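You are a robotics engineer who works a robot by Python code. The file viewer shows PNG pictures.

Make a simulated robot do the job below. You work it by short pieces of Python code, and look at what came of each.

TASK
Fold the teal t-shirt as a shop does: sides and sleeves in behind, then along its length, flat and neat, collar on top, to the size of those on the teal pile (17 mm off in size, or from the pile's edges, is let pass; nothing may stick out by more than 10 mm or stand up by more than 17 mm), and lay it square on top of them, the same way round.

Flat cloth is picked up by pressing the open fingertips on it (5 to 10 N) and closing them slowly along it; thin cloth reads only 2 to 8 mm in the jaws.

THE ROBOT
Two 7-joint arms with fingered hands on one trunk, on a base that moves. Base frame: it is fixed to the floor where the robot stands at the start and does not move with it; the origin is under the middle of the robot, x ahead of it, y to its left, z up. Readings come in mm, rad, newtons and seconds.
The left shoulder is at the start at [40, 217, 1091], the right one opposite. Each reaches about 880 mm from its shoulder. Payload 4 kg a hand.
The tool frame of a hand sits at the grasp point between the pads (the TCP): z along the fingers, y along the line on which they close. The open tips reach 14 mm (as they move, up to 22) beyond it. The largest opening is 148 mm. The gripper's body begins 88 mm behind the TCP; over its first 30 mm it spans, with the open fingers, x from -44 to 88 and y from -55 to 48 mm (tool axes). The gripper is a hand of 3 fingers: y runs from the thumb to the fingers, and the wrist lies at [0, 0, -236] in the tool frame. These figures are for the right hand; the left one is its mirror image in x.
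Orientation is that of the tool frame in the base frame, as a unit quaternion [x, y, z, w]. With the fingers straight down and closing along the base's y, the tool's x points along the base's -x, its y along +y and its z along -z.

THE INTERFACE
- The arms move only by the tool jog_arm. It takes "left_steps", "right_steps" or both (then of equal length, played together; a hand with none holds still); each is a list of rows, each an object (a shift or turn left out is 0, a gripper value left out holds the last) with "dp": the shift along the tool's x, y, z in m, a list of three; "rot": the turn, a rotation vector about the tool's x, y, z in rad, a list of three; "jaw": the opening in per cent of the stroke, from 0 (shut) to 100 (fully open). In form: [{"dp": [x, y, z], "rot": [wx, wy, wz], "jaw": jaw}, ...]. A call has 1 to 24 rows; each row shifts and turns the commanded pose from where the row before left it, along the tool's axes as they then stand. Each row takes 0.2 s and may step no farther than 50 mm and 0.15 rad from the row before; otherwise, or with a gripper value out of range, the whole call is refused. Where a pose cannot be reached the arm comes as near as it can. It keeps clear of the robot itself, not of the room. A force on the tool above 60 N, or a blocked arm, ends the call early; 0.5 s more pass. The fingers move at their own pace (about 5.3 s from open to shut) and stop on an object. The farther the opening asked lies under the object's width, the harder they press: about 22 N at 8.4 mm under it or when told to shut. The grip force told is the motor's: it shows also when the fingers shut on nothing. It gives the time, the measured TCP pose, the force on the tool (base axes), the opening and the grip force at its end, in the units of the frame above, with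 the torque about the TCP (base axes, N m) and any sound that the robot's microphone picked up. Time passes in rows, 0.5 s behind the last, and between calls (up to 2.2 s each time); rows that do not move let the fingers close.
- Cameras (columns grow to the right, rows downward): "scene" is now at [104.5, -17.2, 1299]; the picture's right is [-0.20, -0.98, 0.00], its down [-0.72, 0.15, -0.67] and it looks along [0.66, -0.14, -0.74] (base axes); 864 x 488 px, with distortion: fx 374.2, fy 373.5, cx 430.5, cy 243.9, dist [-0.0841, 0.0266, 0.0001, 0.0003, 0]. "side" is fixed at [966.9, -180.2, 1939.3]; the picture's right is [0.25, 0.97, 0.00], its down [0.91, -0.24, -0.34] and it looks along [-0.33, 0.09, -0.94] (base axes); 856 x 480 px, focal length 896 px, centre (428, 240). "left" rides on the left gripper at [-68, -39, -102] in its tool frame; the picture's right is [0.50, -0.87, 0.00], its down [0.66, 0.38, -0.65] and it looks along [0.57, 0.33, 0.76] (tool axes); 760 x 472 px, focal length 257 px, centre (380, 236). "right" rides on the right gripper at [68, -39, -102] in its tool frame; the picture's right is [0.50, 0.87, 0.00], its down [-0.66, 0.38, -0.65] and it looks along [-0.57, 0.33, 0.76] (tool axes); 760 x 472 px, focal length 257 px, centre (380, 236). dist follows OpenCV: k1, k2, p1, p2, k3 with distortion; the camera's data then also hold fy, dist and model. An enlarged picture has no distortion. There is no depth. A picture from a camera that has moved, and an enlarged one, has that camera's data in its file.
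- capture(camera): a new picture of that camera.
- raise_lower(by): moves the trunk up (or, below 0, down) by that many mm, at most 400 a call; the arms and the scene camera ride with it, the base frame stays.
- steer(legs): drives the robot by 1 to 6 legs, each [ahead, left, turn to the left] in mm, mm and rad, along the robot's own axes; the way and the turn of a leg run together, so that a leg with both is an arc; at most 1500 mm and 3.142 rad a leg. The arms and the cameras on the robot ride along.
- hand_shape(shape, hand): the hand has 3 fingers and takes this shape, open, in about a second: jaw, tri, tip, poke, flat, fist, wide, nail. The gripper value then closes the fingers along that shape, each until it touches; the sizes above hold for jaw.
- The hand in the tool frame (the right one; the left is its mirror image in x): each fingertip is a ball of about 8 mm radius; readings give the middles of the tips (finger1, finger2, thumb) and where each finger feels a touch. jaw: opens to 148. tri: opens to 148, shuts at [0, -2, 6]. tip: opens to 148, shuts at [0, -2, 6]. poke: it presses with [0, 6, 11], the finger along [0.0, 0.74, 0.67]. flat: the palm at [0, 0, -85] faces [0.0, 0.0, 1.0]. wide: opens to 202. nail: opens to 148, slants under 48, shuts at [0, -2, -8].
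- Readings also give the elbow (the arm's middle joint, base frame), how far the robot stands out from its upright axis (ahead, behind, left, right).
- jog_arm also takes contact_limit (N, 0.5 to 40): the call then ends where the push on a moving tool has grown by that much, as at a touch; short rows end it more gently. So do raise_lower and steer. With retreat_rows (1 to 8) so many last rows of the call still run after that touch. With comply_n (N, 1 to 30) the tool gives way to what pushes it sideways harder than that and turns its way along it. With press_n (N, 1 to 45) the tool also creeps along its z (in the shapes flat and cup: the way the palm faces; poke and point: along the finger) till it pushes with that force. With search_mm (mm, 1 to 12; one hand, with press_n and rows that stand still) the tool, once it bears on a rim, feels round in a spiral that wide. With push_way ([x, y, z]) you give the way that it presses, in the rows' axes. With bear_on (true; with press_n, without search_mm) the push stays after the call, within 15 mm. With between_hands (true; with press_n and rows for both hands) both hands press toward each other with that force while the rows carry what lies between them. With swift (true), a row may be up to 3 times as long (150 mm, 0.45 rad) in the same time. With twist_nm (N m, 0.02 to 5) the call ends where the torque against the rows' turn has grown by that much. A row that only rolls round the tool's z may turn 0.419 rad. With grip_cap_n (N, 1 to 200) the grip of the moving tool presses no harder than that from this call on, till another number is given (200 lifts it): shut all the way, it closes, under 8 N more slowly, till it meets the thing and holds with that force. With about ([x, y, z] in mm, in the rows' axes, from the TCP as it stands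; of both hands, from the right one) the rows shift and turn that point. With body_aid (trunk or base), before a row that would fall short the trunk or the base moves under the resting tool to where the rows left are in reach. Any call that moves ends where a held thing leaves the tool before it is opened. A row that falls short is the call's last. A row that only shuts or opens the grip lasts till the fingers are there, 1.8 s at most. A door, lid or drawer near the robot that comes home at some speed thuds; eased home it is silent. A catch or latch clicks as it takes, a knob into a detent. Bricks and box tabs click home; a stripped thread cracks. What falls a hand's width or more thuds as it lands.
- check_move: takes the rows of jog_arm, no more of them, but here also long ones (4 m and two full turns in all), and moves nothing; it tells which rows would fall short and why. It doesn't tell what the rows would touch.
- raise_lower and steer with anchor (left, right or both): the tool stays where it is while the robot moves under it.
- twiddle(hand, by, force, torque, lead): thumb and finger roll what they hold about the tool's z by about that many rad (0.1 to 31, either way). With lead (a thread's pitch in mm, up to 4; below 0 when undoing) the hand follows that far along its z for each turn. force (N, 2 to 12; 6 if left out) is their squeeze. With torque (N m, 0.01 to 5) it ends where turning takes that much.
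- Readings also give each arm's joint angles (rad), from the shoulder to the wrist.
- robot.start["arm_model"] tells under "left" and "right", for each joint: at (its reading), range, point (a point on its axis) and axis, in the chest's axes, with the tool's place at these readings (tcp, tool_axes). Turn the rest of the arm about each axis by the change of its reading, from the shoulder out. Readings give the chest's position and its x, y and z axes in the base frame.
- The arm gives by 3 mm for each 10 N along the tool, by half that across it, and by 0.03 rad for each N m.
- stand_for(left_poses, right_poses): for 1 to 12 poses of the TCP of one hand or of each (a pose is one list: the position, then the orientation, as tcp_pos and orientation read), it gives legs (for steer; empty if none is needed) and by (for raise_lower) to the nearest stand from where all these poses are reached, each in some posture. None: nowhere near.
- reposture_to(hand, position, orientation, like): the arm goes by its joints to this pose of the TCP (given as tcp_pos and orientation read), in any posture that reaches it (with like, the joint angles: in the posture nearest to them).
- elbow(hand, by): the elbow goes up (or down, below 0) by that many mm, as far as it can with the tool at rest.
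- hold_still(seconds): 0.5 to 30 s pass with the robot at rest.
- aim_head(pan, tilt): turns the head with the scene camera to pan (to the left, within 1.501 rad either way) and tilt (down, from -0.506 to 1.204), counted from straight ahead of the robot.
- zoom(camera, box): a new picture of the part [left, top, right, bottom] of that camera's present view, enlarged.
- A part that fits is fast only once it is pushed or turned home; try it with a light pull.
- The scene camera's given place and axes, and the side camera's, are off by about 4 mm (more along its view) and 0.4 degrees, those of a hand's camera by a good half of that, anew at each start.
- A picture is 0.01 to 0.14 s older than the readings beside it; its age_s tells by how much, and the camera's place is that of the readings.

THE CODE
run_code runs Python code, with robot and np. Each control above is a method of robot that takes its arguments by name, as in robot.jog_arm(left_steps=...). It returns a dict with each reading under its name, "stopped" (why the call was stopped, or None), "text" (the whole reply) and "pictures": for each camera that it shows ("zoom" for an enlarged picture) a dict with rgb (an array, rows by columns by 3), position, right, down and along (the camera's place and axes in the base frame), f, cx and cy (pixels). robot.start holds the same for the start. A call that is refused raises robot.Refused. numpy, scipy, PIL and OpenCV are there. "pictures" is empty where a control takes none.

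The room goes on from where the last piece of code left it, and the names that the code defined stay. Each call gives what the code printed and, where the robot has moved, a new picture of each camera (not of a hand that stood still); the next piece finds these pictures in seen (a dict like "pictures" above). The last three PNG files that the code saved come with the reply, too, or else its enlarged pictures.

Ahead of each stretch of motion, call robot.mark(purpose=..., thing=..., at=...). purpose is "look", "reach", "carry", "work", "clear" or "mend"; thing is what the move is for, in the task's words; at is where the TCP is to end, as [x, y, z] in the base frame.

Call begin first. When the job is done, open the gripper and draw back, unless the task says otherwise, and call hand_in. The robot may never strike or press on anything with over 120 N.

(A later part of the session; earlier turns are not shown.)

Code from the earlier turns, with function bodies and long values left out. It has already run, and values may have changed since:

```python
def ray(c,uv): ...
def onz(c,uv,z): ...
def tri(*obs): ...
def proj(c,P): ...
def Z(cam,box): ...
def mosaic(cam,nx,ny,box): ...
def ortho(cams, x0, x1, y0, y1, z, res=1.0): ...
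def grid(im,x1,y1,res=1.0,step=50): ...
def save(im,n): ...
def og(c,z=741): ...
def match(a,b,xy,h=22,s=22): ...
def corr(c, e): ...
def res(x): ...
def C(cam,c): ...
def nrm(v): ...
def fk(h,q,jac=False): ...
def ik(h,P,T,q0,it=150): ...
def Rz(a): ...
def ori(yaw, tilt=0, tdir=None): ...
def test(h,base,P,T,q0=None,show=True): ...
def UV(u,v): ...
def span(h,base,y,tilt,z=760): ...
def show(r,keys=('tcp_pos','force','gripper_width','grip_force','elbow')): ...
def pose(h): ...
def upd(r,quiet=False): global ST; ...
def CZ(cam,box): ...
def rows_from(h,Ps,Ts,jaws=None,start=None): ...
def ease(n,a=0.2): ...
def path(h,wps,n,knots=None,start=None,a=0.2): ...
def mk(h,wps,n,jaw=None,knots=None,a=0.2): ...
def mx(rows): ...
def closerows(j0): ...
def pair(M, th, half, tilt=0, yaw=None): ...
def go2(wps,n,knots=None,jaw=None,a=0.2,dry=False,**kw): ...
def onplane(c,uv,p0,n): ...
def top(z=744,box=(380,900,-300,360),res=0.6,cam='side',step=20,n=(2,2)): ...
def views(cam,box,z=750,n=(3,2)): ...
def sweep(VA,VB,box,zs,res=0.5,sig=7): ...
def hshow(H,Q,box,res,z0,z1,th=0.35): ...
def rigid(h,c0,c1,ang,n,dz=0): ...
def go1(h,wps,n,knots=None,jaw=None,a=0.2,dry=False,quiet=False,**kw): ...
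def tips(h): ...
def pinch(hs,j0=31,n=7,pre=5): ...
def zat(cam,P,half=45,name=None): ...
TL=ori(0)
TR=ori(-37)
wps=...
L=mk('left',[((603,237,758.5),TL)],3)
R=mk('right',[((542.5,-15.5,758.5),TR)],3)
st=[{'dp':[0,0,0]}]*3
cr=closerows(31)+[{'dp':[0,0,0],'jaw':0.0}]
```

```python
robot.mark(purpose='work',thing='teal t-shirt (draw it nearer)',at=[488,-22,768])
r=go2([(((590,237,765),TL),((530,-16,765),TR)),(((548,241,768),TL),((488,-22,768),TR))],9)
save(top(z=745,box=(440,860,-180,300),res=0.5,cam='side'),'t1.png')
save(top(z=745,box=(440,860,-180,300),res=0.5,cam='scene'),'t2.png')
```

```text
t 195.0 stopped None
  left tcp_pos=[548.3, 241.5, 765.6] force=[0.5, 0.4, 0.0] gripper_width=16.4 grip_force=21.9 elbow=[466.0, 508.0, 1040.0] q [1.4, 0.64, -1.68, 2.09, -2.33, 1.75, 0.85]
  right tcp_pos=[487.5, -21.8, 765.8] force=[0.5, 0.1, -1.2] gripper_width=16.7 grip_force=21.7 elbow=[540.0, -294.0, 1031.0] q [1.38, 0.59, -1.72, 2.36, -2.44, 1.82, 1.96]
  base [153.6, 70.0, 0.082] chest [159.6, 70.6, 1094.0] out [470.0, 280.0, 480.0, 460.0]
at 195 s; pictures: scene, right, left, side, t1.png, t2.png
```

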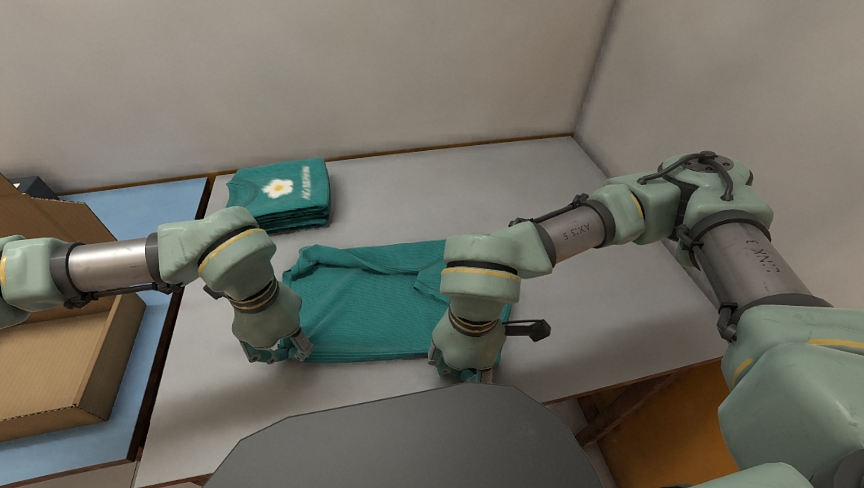

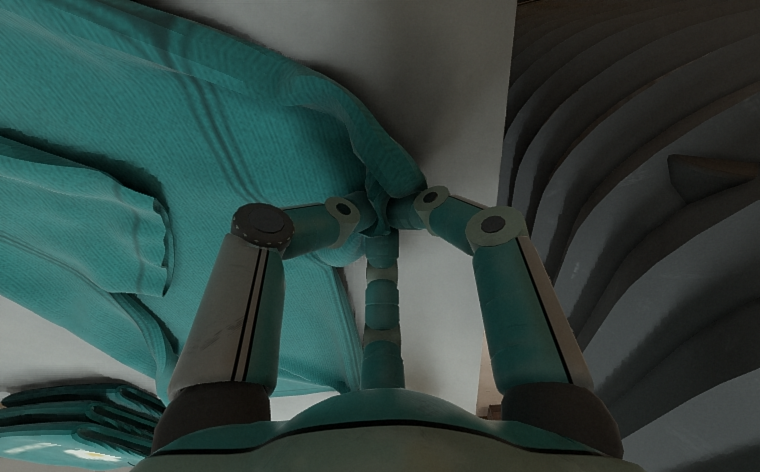

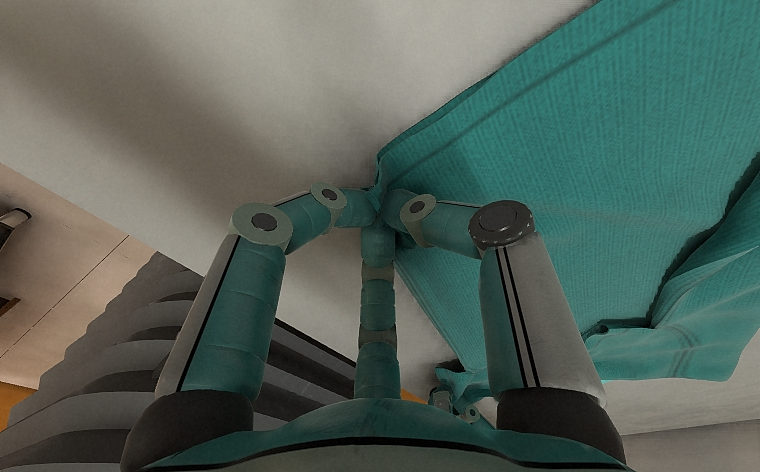

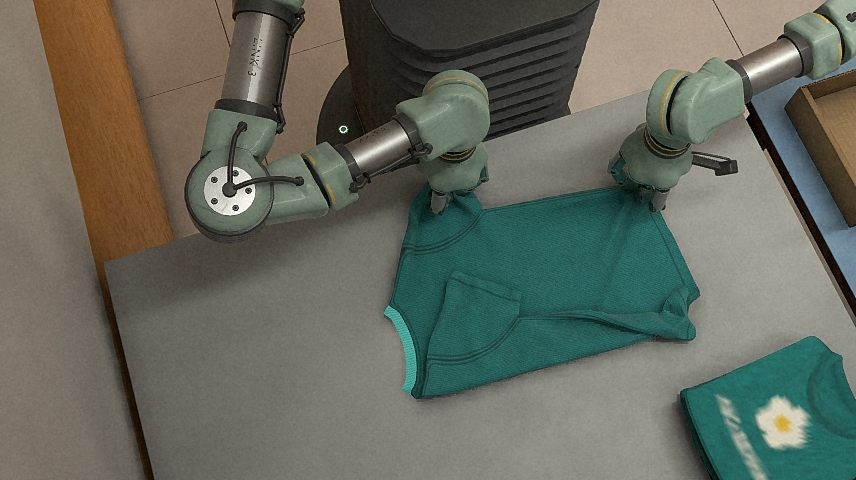

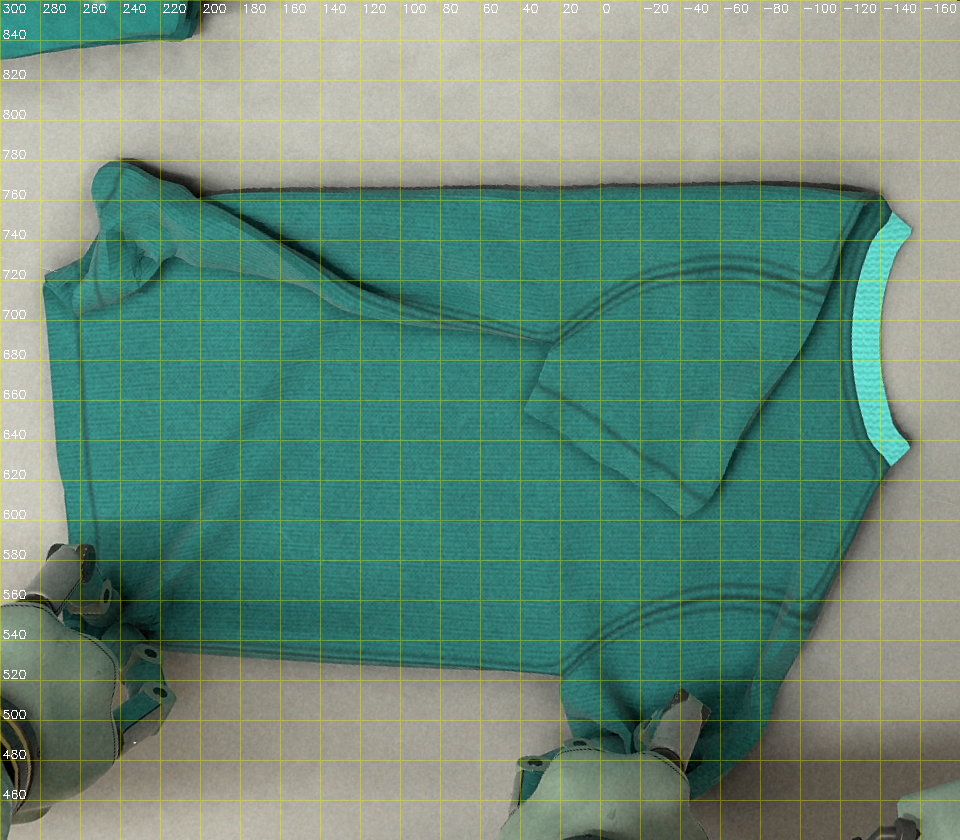

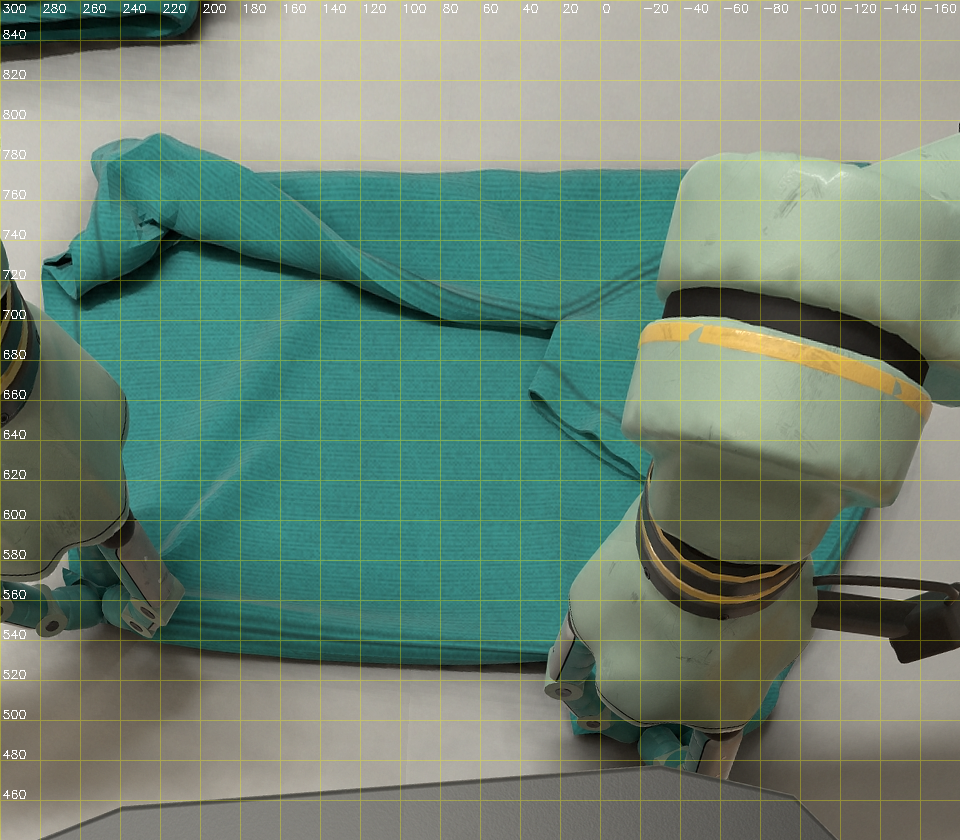

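```python
robot.mark(purpose='work',thing='teal t-shirt (fold near side in)',at=[682,-18,778])
wps=[]
for th in (30,60,90,120,150,168):
    t=np.radians(th)
    wps.append((((587-39*np.cos(t),241.5+3*th/168,767+23*np.sin(t)+3*th/180),TL),
                ((586-98.5*np.cos(t),-22+4*th/168+3*np.sin(t),766+60*np.sin(t)+3*th/180),ori(-37+72*th/168))))
kn=np.array([0,30,60,90,120,150,168])/168
r=go2(wps,20,knots=kn)
save(top(z=750,box=(520,820,-180,300),res=0.5,cam='side'),'t1.png')
c=zat('scene',(620,60,755),150,'c.png')
```

```text
t 199.4 stopped None
  left tcp_pos=[624.9, 244.8, 774.9] force=[-0.2, 0.3, 0.7] gripper_width=16.1 grip_force=22.0 elbow=[484.0, 485.0, 1054.0] q [1.45, 0.57, -1.66, 1.8, -2.25, 1.73, 0.64]
  right tcp_pos=[683.1, -17.2, 781.5] force=[-0.6, 0.4, -0.5] gripper_width=16.4 grip_force=22.3 elbow=[560.0, -260.0, 1095.0] q [1.6, 0.48, -1.86, 1.64, -2.02, 1.54, 0.17]
  base [153.6, 70.0, 0.082] chest [160.5, 70.5, 1094.0] out [620.0, 280.0, 450.0, 440.0]
at 200 s; pictures: scene, right, left, side, t1.png, c.png
```

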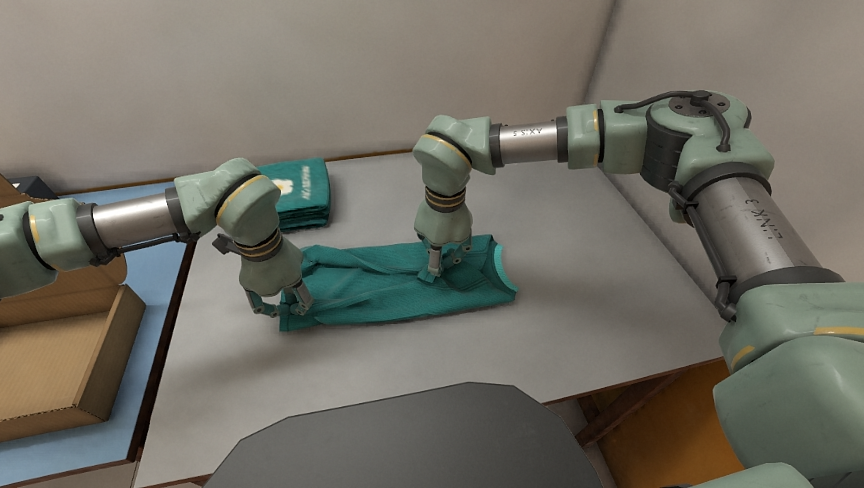

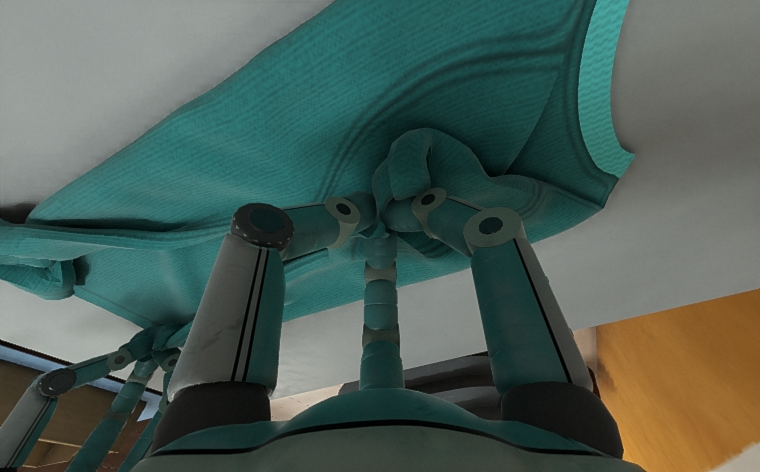

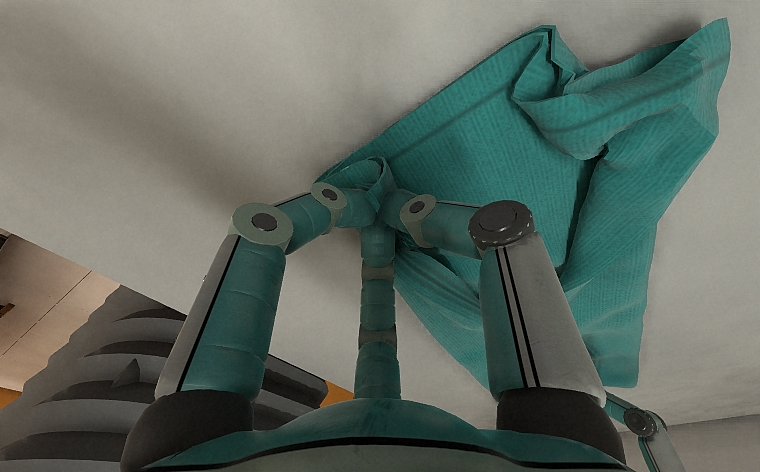

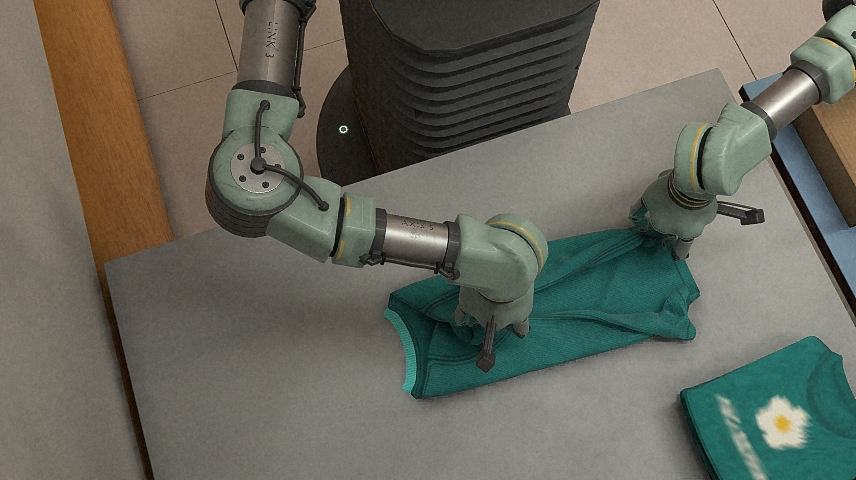

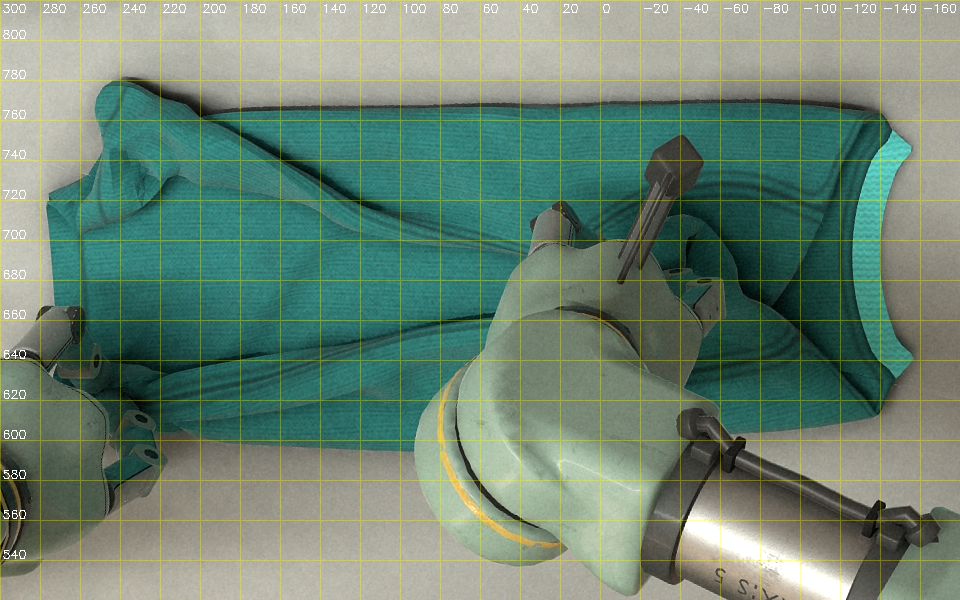

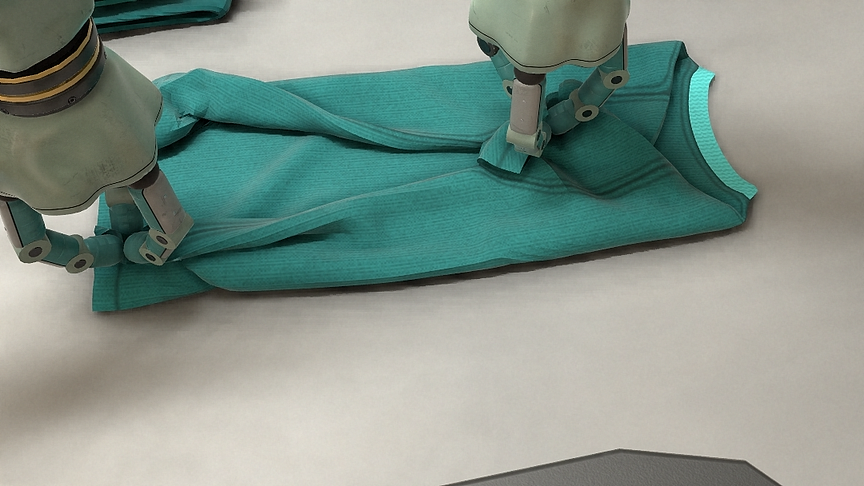

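```python
save(top(z=748,box=(540,800,-180,300),res=0.45,cam='scene',n=(3,2)),'t2.png')
c=zat('scene',(640,-70,755),60,'c.png')
b=zat('right',(650,-70,755),70,'b.png')
```

```text
at 200 s; pictures: t2.png, c.png, b.png
```

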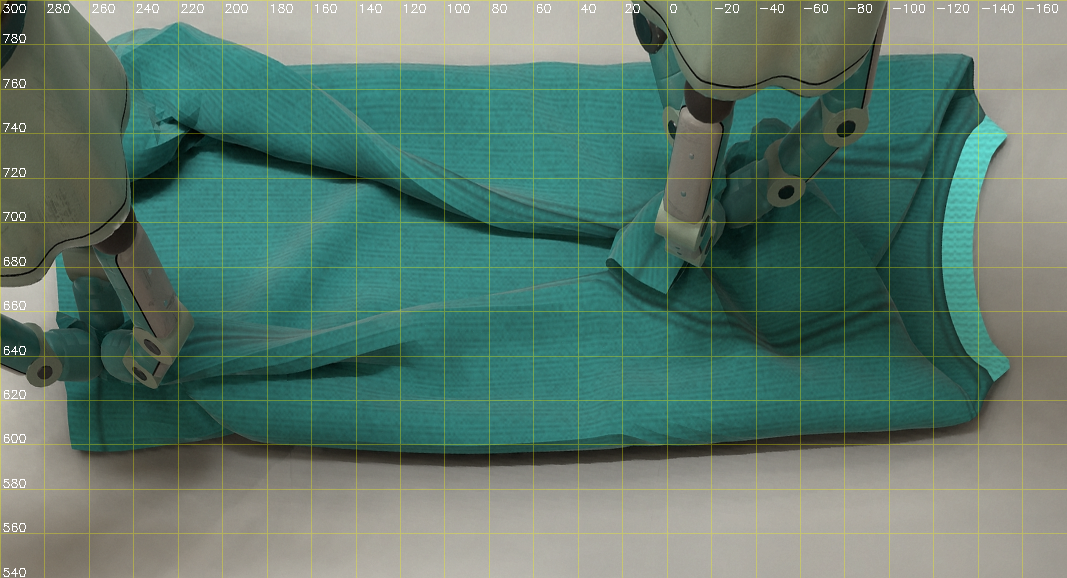

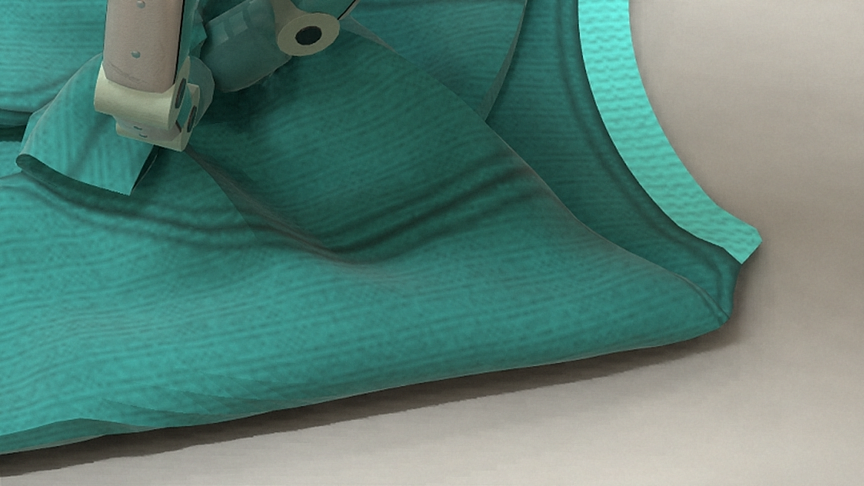

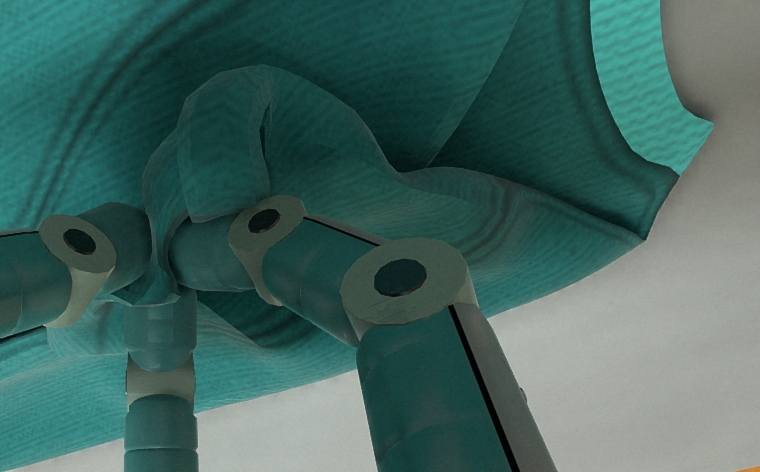

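```python
robot.mark(purpose='work',thing='teal t-shirt (lay near side down, let go)',at=[698,-16,773])
TRn=ori(35)
L=mk('left',[((626,246,772),TL)],4);R=mk('right',[((695,-16,773),TRn)],4)
js=[12,15.5,19,22.5,26,29,30,30]
L+= [{'dp':(TL.T@np.array([0.5,0,0])/1000).tolist(),'jaw':j} for j in js]
R+= [{'dp':(TRn.T@np.array([0.5,0,0])/1000).tolist(),'jaw':j} for j in js]
r=upd(robot.jog_arm(left_steps=L,right_steps=R))
print(tips('left'),tips('right'))
save(top(z=748,box=(540,800,-180,300),res=0.45,cam='scene',n=(3,2)),'t2.png')
a=zat('left',(630,230,755),60,'a.png')
b=zat('right',(690,-25,755),70,'b.png')
```

```text
t 203.1 stopped None
  left tcp_pos=[629.9, 245.8, 772.1] force=[-0.2, 0.7, 0.9] gripper_width=44.3 grip_force=0.0 elbow=[486.0, 483.0, 1053.0] q [1.45, 0.56, -1.67, 1.77, -2.24, 1.73, 0.62]
  right tcp_pos=[698.7, -15.4, 772.6] force=[0.3, 0.6, -1.0] gripper_width=45.0 grip_force=0.2 elbow=[562.0, -250.9, 1089.0] q [1.58, 0.46, -1.86, 1.56, -2.01, 1.52, 0.12]
  base [153.6, 70.0, 0.082] chest [160.5, 70.6, 1094.0] out [630.0, 280.0, 450.0, 430.0]
[[615.2, 271.6, 767.3], [614.4, 220.2, 766.3], [660.2, 245.7, 765.5]] [[701.6, -45.7, 766.2], [671.5, -3.2, 766.5], [722.9, 1.5, 766.5]]
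at 203 s; pictures: scene, right, left, side, t2.png, a.png, b.png
```

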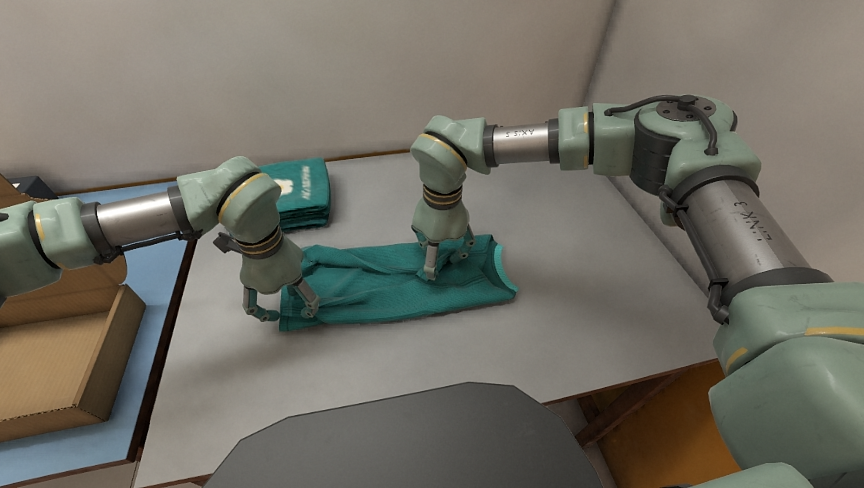

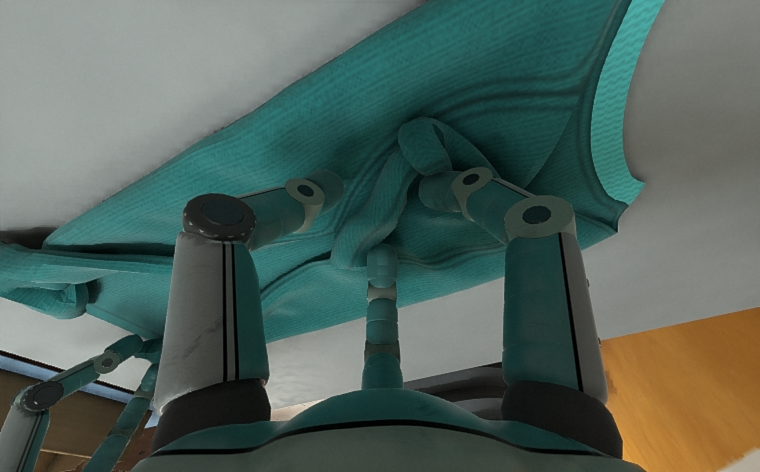

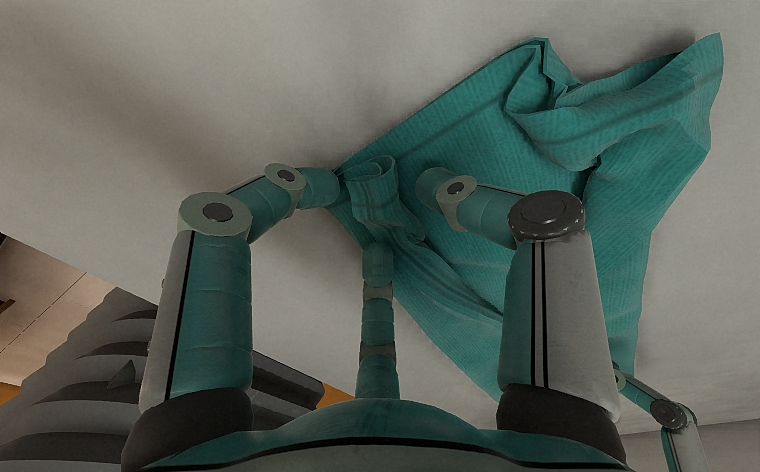

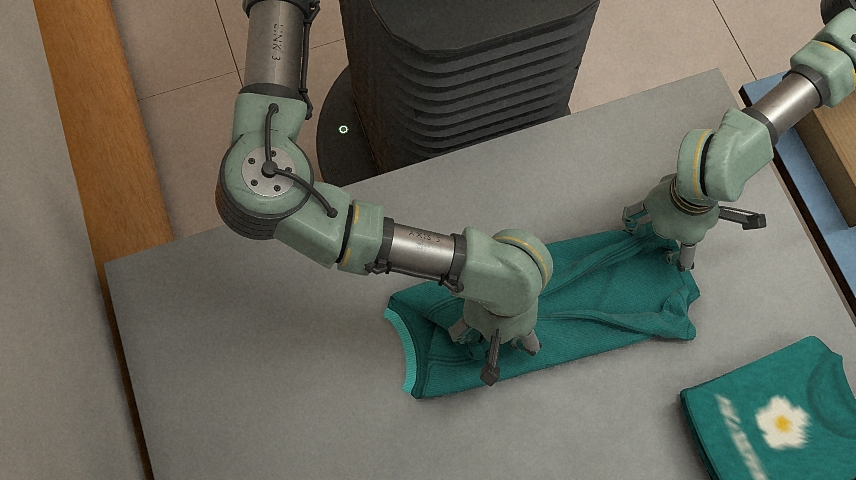

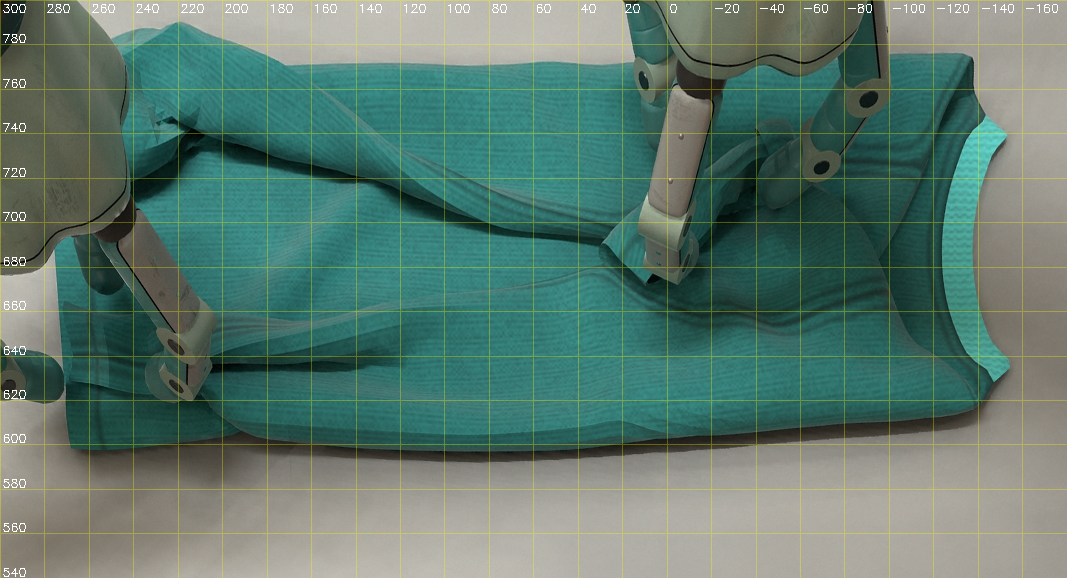

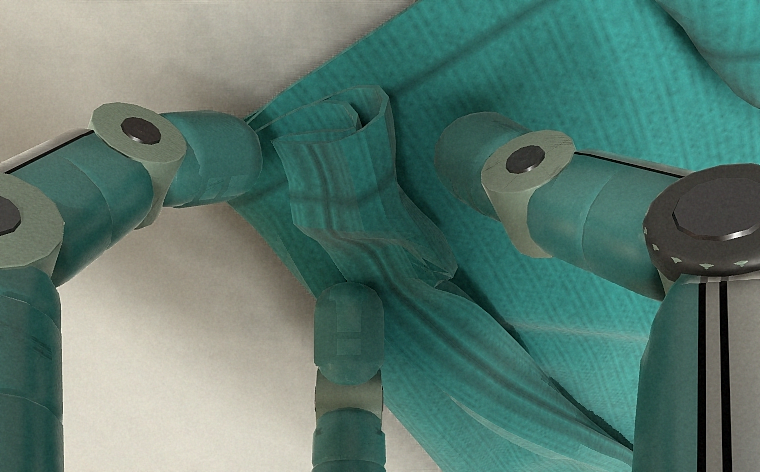

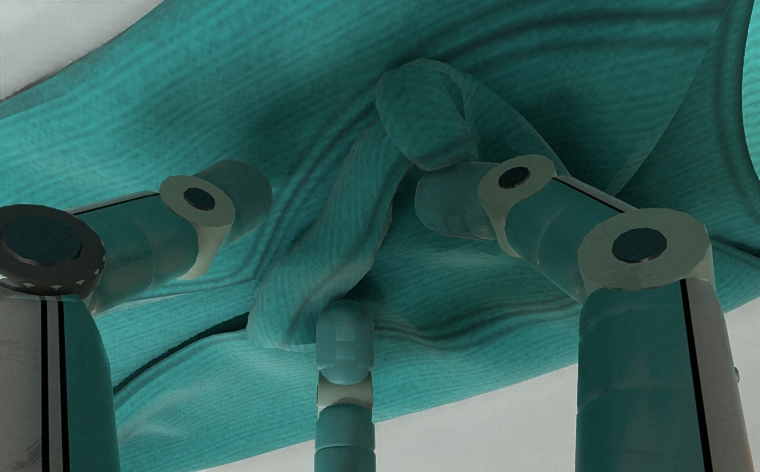

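```python
robot.mark(purpose='work',thing='teal t-shirt (smooth near flap and cuff)',at=[742,13,771])
r=go2([(((632,242,768),TL),((704,-12,771.5),TRn)),(((672,242,767),TL),((740,12,771),TRn))],9,jaw=26)
print(tips('left'),tips('right'))
save(top(z=748,box=(540,800,-180,300),res=0.45,cam='scene',n=(3,2)),'t2.png')
a=zat('left',(650,220,755),60,'a.png')
b=zat('right',(710,-20,755),70,'b.png')
```

```text
t 205.2 stopped None
  left tcp_pos=[671.9, 241.8, 767.4] force=[-0.6, 0.2, 0.0] gripper_width=37.8 grip_force=0.1 elbow=[499.0, 460.0, 1052.0] q [1.45, 0.49, -1.67, 1.58, -2.2, 1.7, 0.51]
  right tcp_pos=[739.8, 11.6, 770.9] force=[-0.2, 0.7, -0.3] gripper_width=38.4 grip_force=0.0 elbow=[573.0, -204.0, 1083.0] q [1.56, 0.33, -1.85, 1.29, -1.95, 1.54, -0.02]
  base [153.6, 70.0, 0.082] chest [160.9, 70.7, 1094.0] out [680.0, 280.0, 430.0, 380.0]
[[657.5, 264.8, 761.3], [657.7, 219.1, 760.9], [699.0, 242.3, 761.2]] [[740.8, -15.7, 764.1], [714.9, 22.7, 765.3], [762.6, 27.0, 764.1]]
at 205 s; pictures: scene, right, left, side, t2.png, a.png, b.png
```

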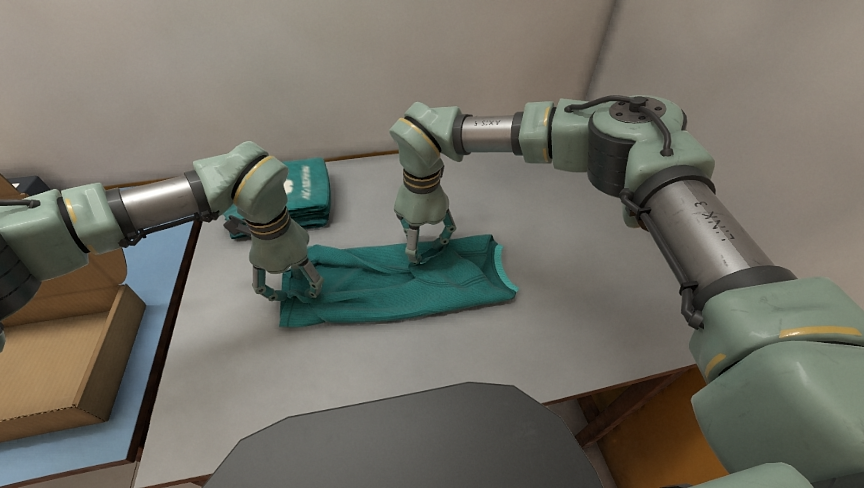

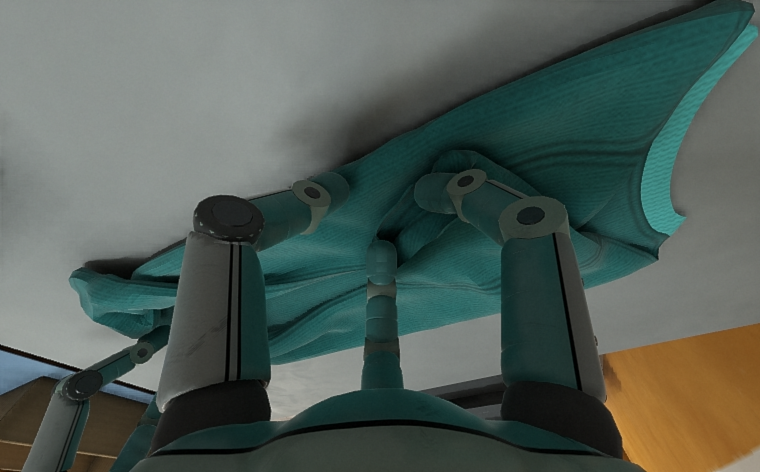

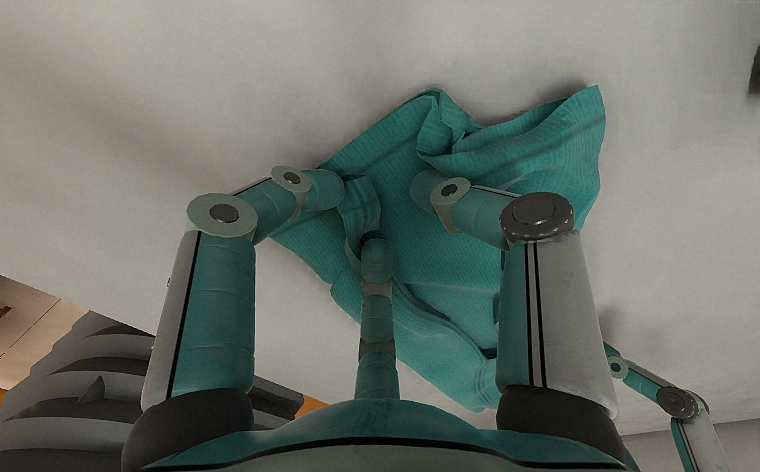

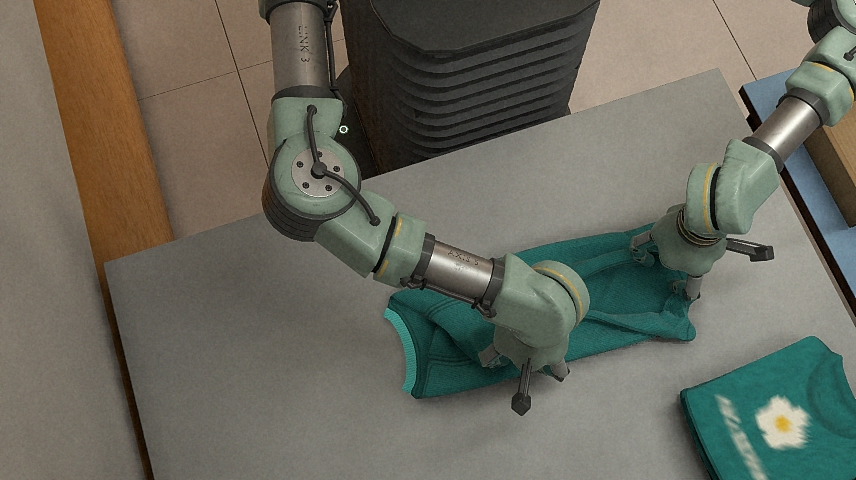

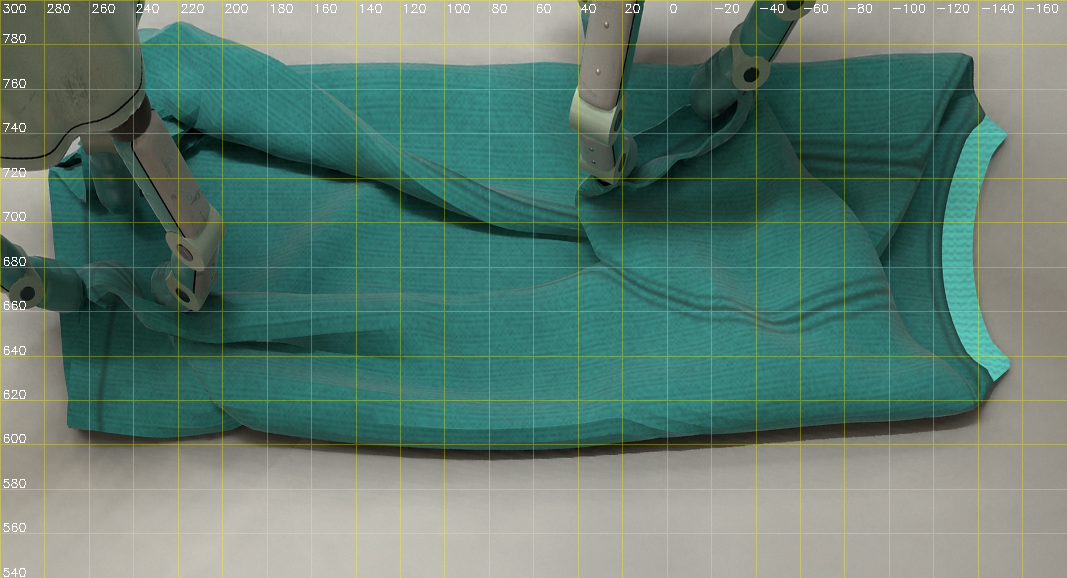

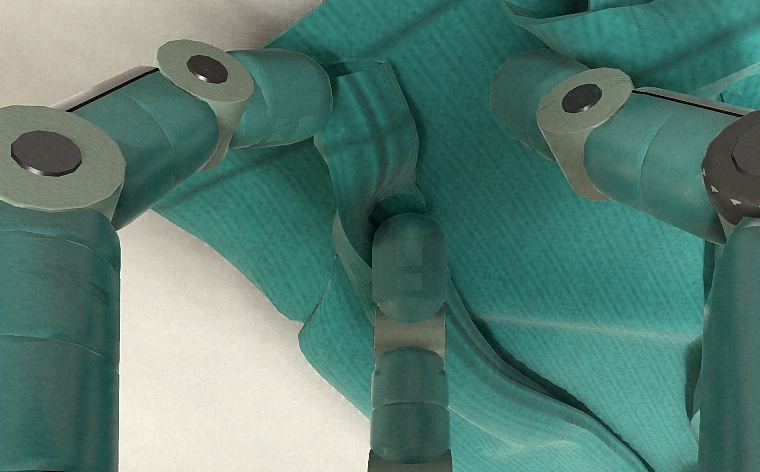

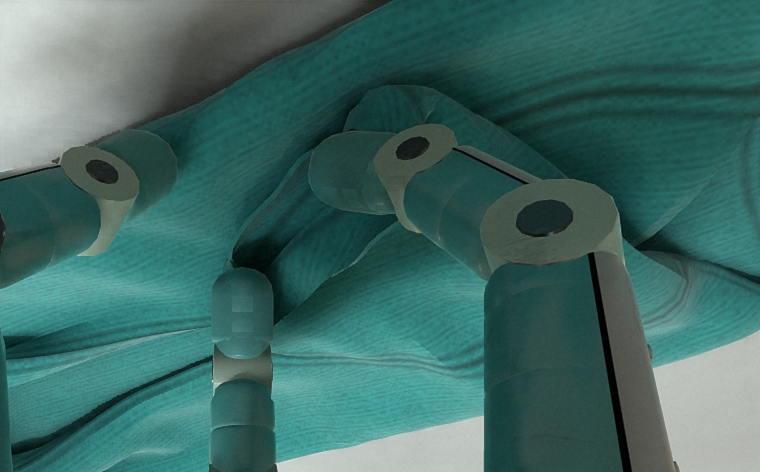

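```python
def rr(j): return 7.5+0.75*j
def tcp_for(p,T,j,which='f'):
    r_=rr(j);o={'f':np.array([0,r_/2,6.]),'t':np.array([0,-r_,6.]),'c':np.array([0,0,6.])}[which]
    return np.array(p,float)-T@o
robot.mark(purpose='mend',thing='teal t-shirt (roll near fold outward)',at=[650,-70,765])
Tl=ori(0,20);Tr=ori(0,20);j=30
pl=tcp_for((630,232,756),Tl,j);pr=tcp_for((636,-70,758),Tr,j)
print(pl,pr)
Pl,_=pose('left');Pr,_=pose('right')
wps=[((Pl+[2,0,22],ori(0,5)),(Pr+[3,2,28],ori(30,5,10))),
     ((pl+[4,0,26],Tl),(pr+[8,8,32],ori(4,19))),
     ((pl,Tl),(pr,Tr))]
r=go2(wps,15,knots=[0,0.22,0.75,1],jaw=j)
print(tips('left'),tips('right'))
save(top(z=748,box=(540,800,-180,300),res=0.45,cam='scene',n=(3,2)),'t2.png')
save(top(z=750,box=(540,800,-180,300),res=0.45,cam='side',n=(3,2)),'t1.png')
```

```text
[642.  232.  766.8] [648.  -70.  768.8]
t 208.6 stopped None
  left tcp_pos=[642.1, 232.3, 767.1] force=[-0.3, -0.8, 1.5] gripper_width=43.4 grip_force=0.0 elbow=[475.0, 496.0, 1036.0] q [1.41, 0.6, -1.7, 2.03, -2.64, 1.64, 0.94]
  right tcp_pos=[648.4, -71.0, 768.6] force=[0.5, -0.6, -1.0] gripper_width=43.7 grip_force=0.2 elbow=[523.0, -336.0, 1072.0] q [1.54, 0.72, -1.88, 2.14, -2.61, 1.56, 1.17]
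  base [153.6, 70.0, 0.082] chest [159.9, 70.2, 1090.5] out [550.0, 280.0, 460.0, 510.0]
[[629.7, 258.1, 756.7], [630.1, 206.1, 756.3], [672.9, 232.3, 772.4]] [[636.5, -96.5, 757.1], [636.3, -44.9, 757.7], [678.4, -71.0, 773.0]]
at 209 s; pictures: scene, right, left, side, t2.png, t1.png
```

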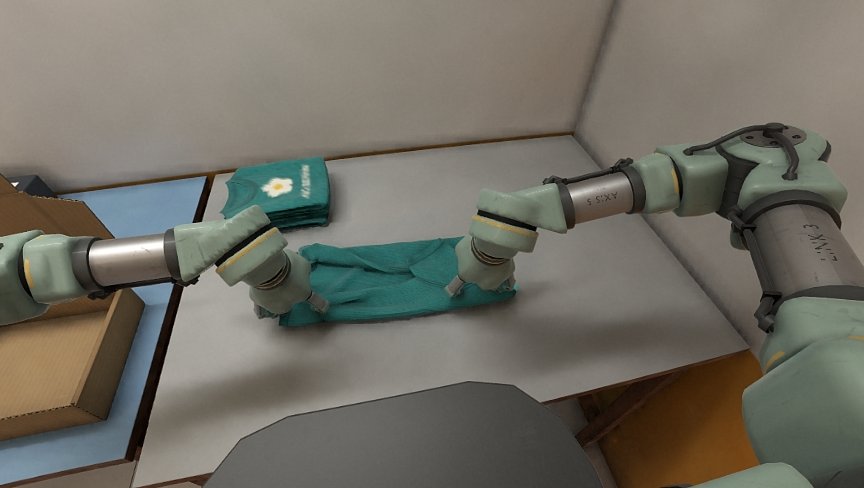

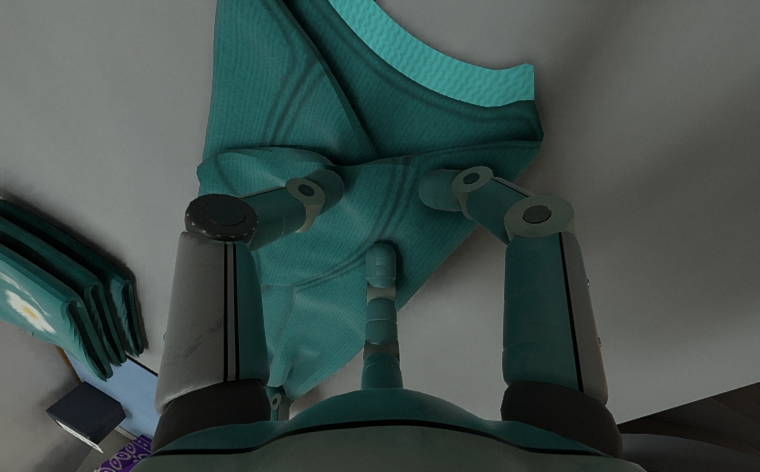

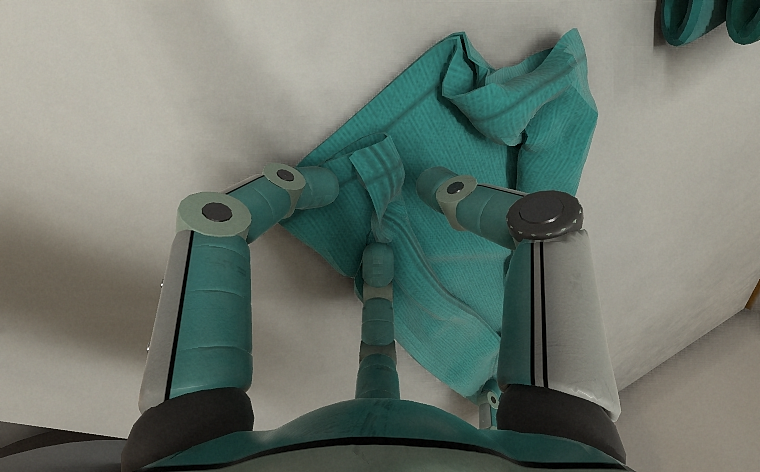

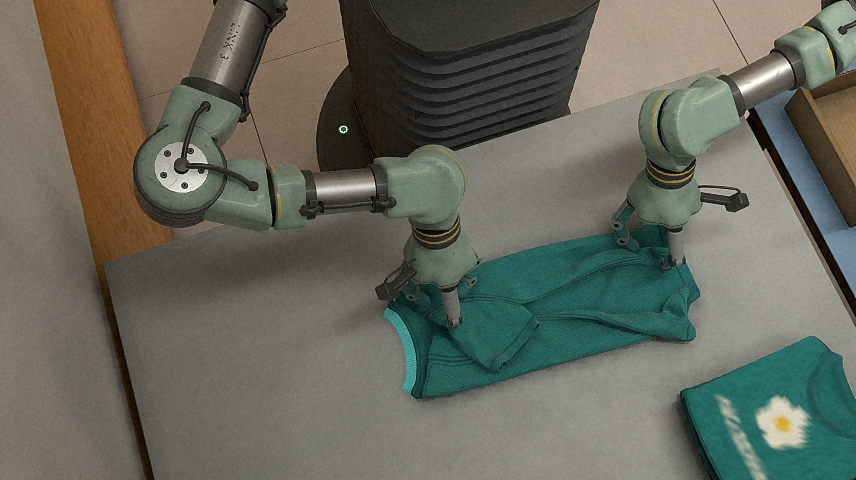

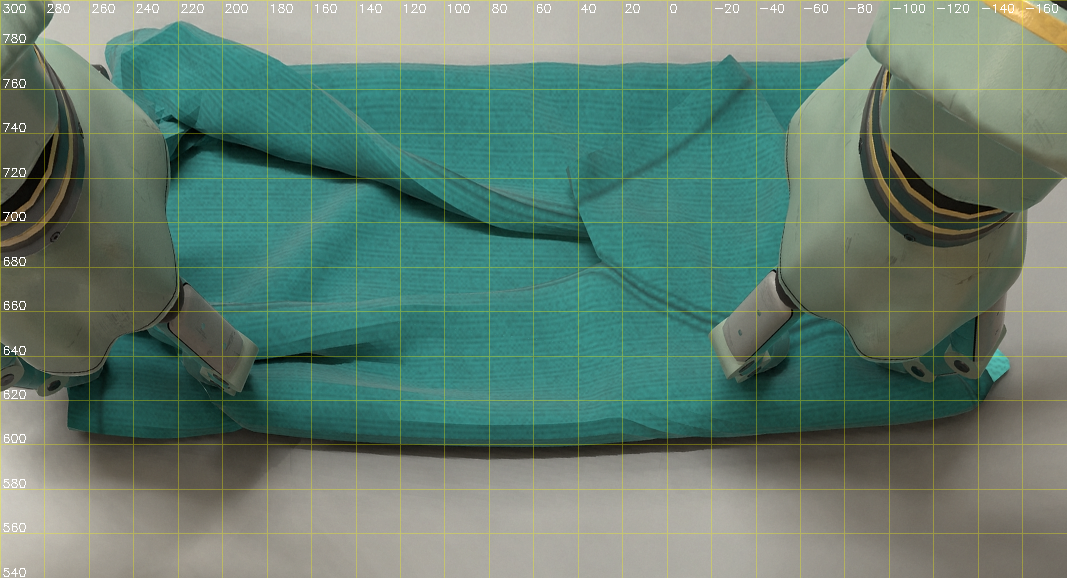

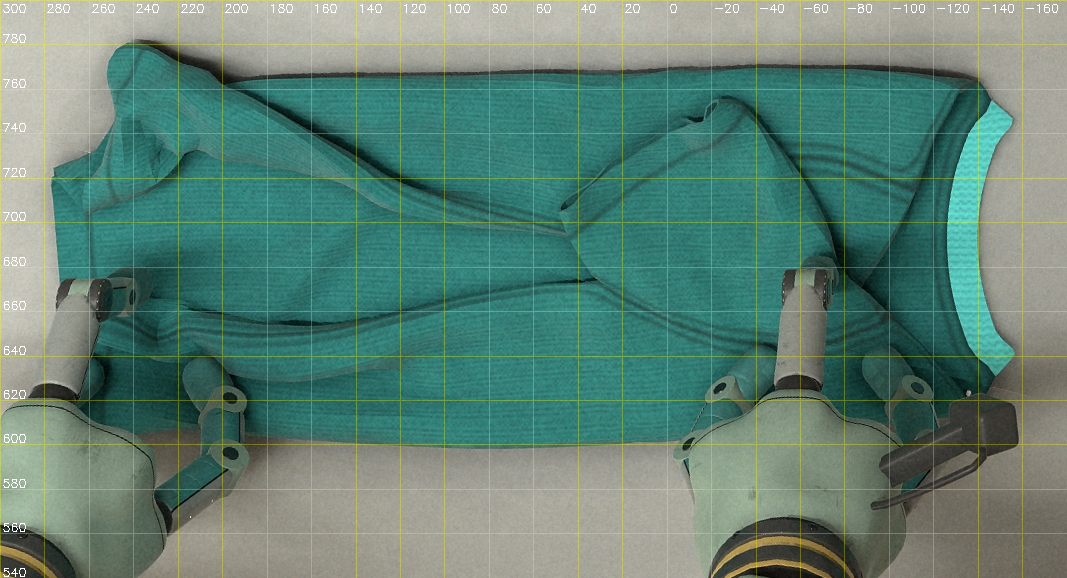

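```python
robot.mark(purpose='mend',thing='teal t-shirt (roll near fold outward)',at=[630,-71,767])
r=go2([((pl+[-2,0,-0.7],Tl),(pr+[-2,0,-1.5],Tr)),((pl+[-15,0,-0.7],Tl),(pr+[-19,0,-1.5],Tr))],6)
print(tips('left'),tips('right'))
save(top(z=748,box=(540,800,-180,300),res=0.45,cam='scene',n=(3,2)),'t2.png')
save(top(z=750,box=(540,800,-180,300),res=0.45,cam='side',n=(3,2)),'t1.png')
```

```text
t 210.3 stopped None
  left tcp_pos=[627.3, 231.6, 765.6] force=[0.0, -1.2, 1.4] gripper_width=43.4 grip_force=0.1 elbow=[473.0, 498.0, 1035.0] q [1.4, 0.61, -1.72, 2.09, -2.68, 1.67, 0.98]
  right tcp_pos=[629.4, -70.4, 767.6] force=[1.0, 0.3, -1.4] gripper_width=44.0 grip_force=0.1 elbow=[521.0, -338.0, 1070.0] q [1.53, 0.72, -1.89, 2.2, -2.64, 1.59, 1.21]
  base [153.6, 70.0, 0.082] chest [159.9, 70.1, 1090.5] out [540.0, 280.0, 470.0, 510.0]
[[615.0, 257.4, 755.2], [615.4, 205.4, 754.5], [658.1, 231.6, 771.2]] [[617.4, -95.9, 756.2], [617.3, -44.3, 756.8], [659.4, -70.5, 771.7]]
at 210 s; pictures: scene, right, left, side, t2.png, t1.png
```

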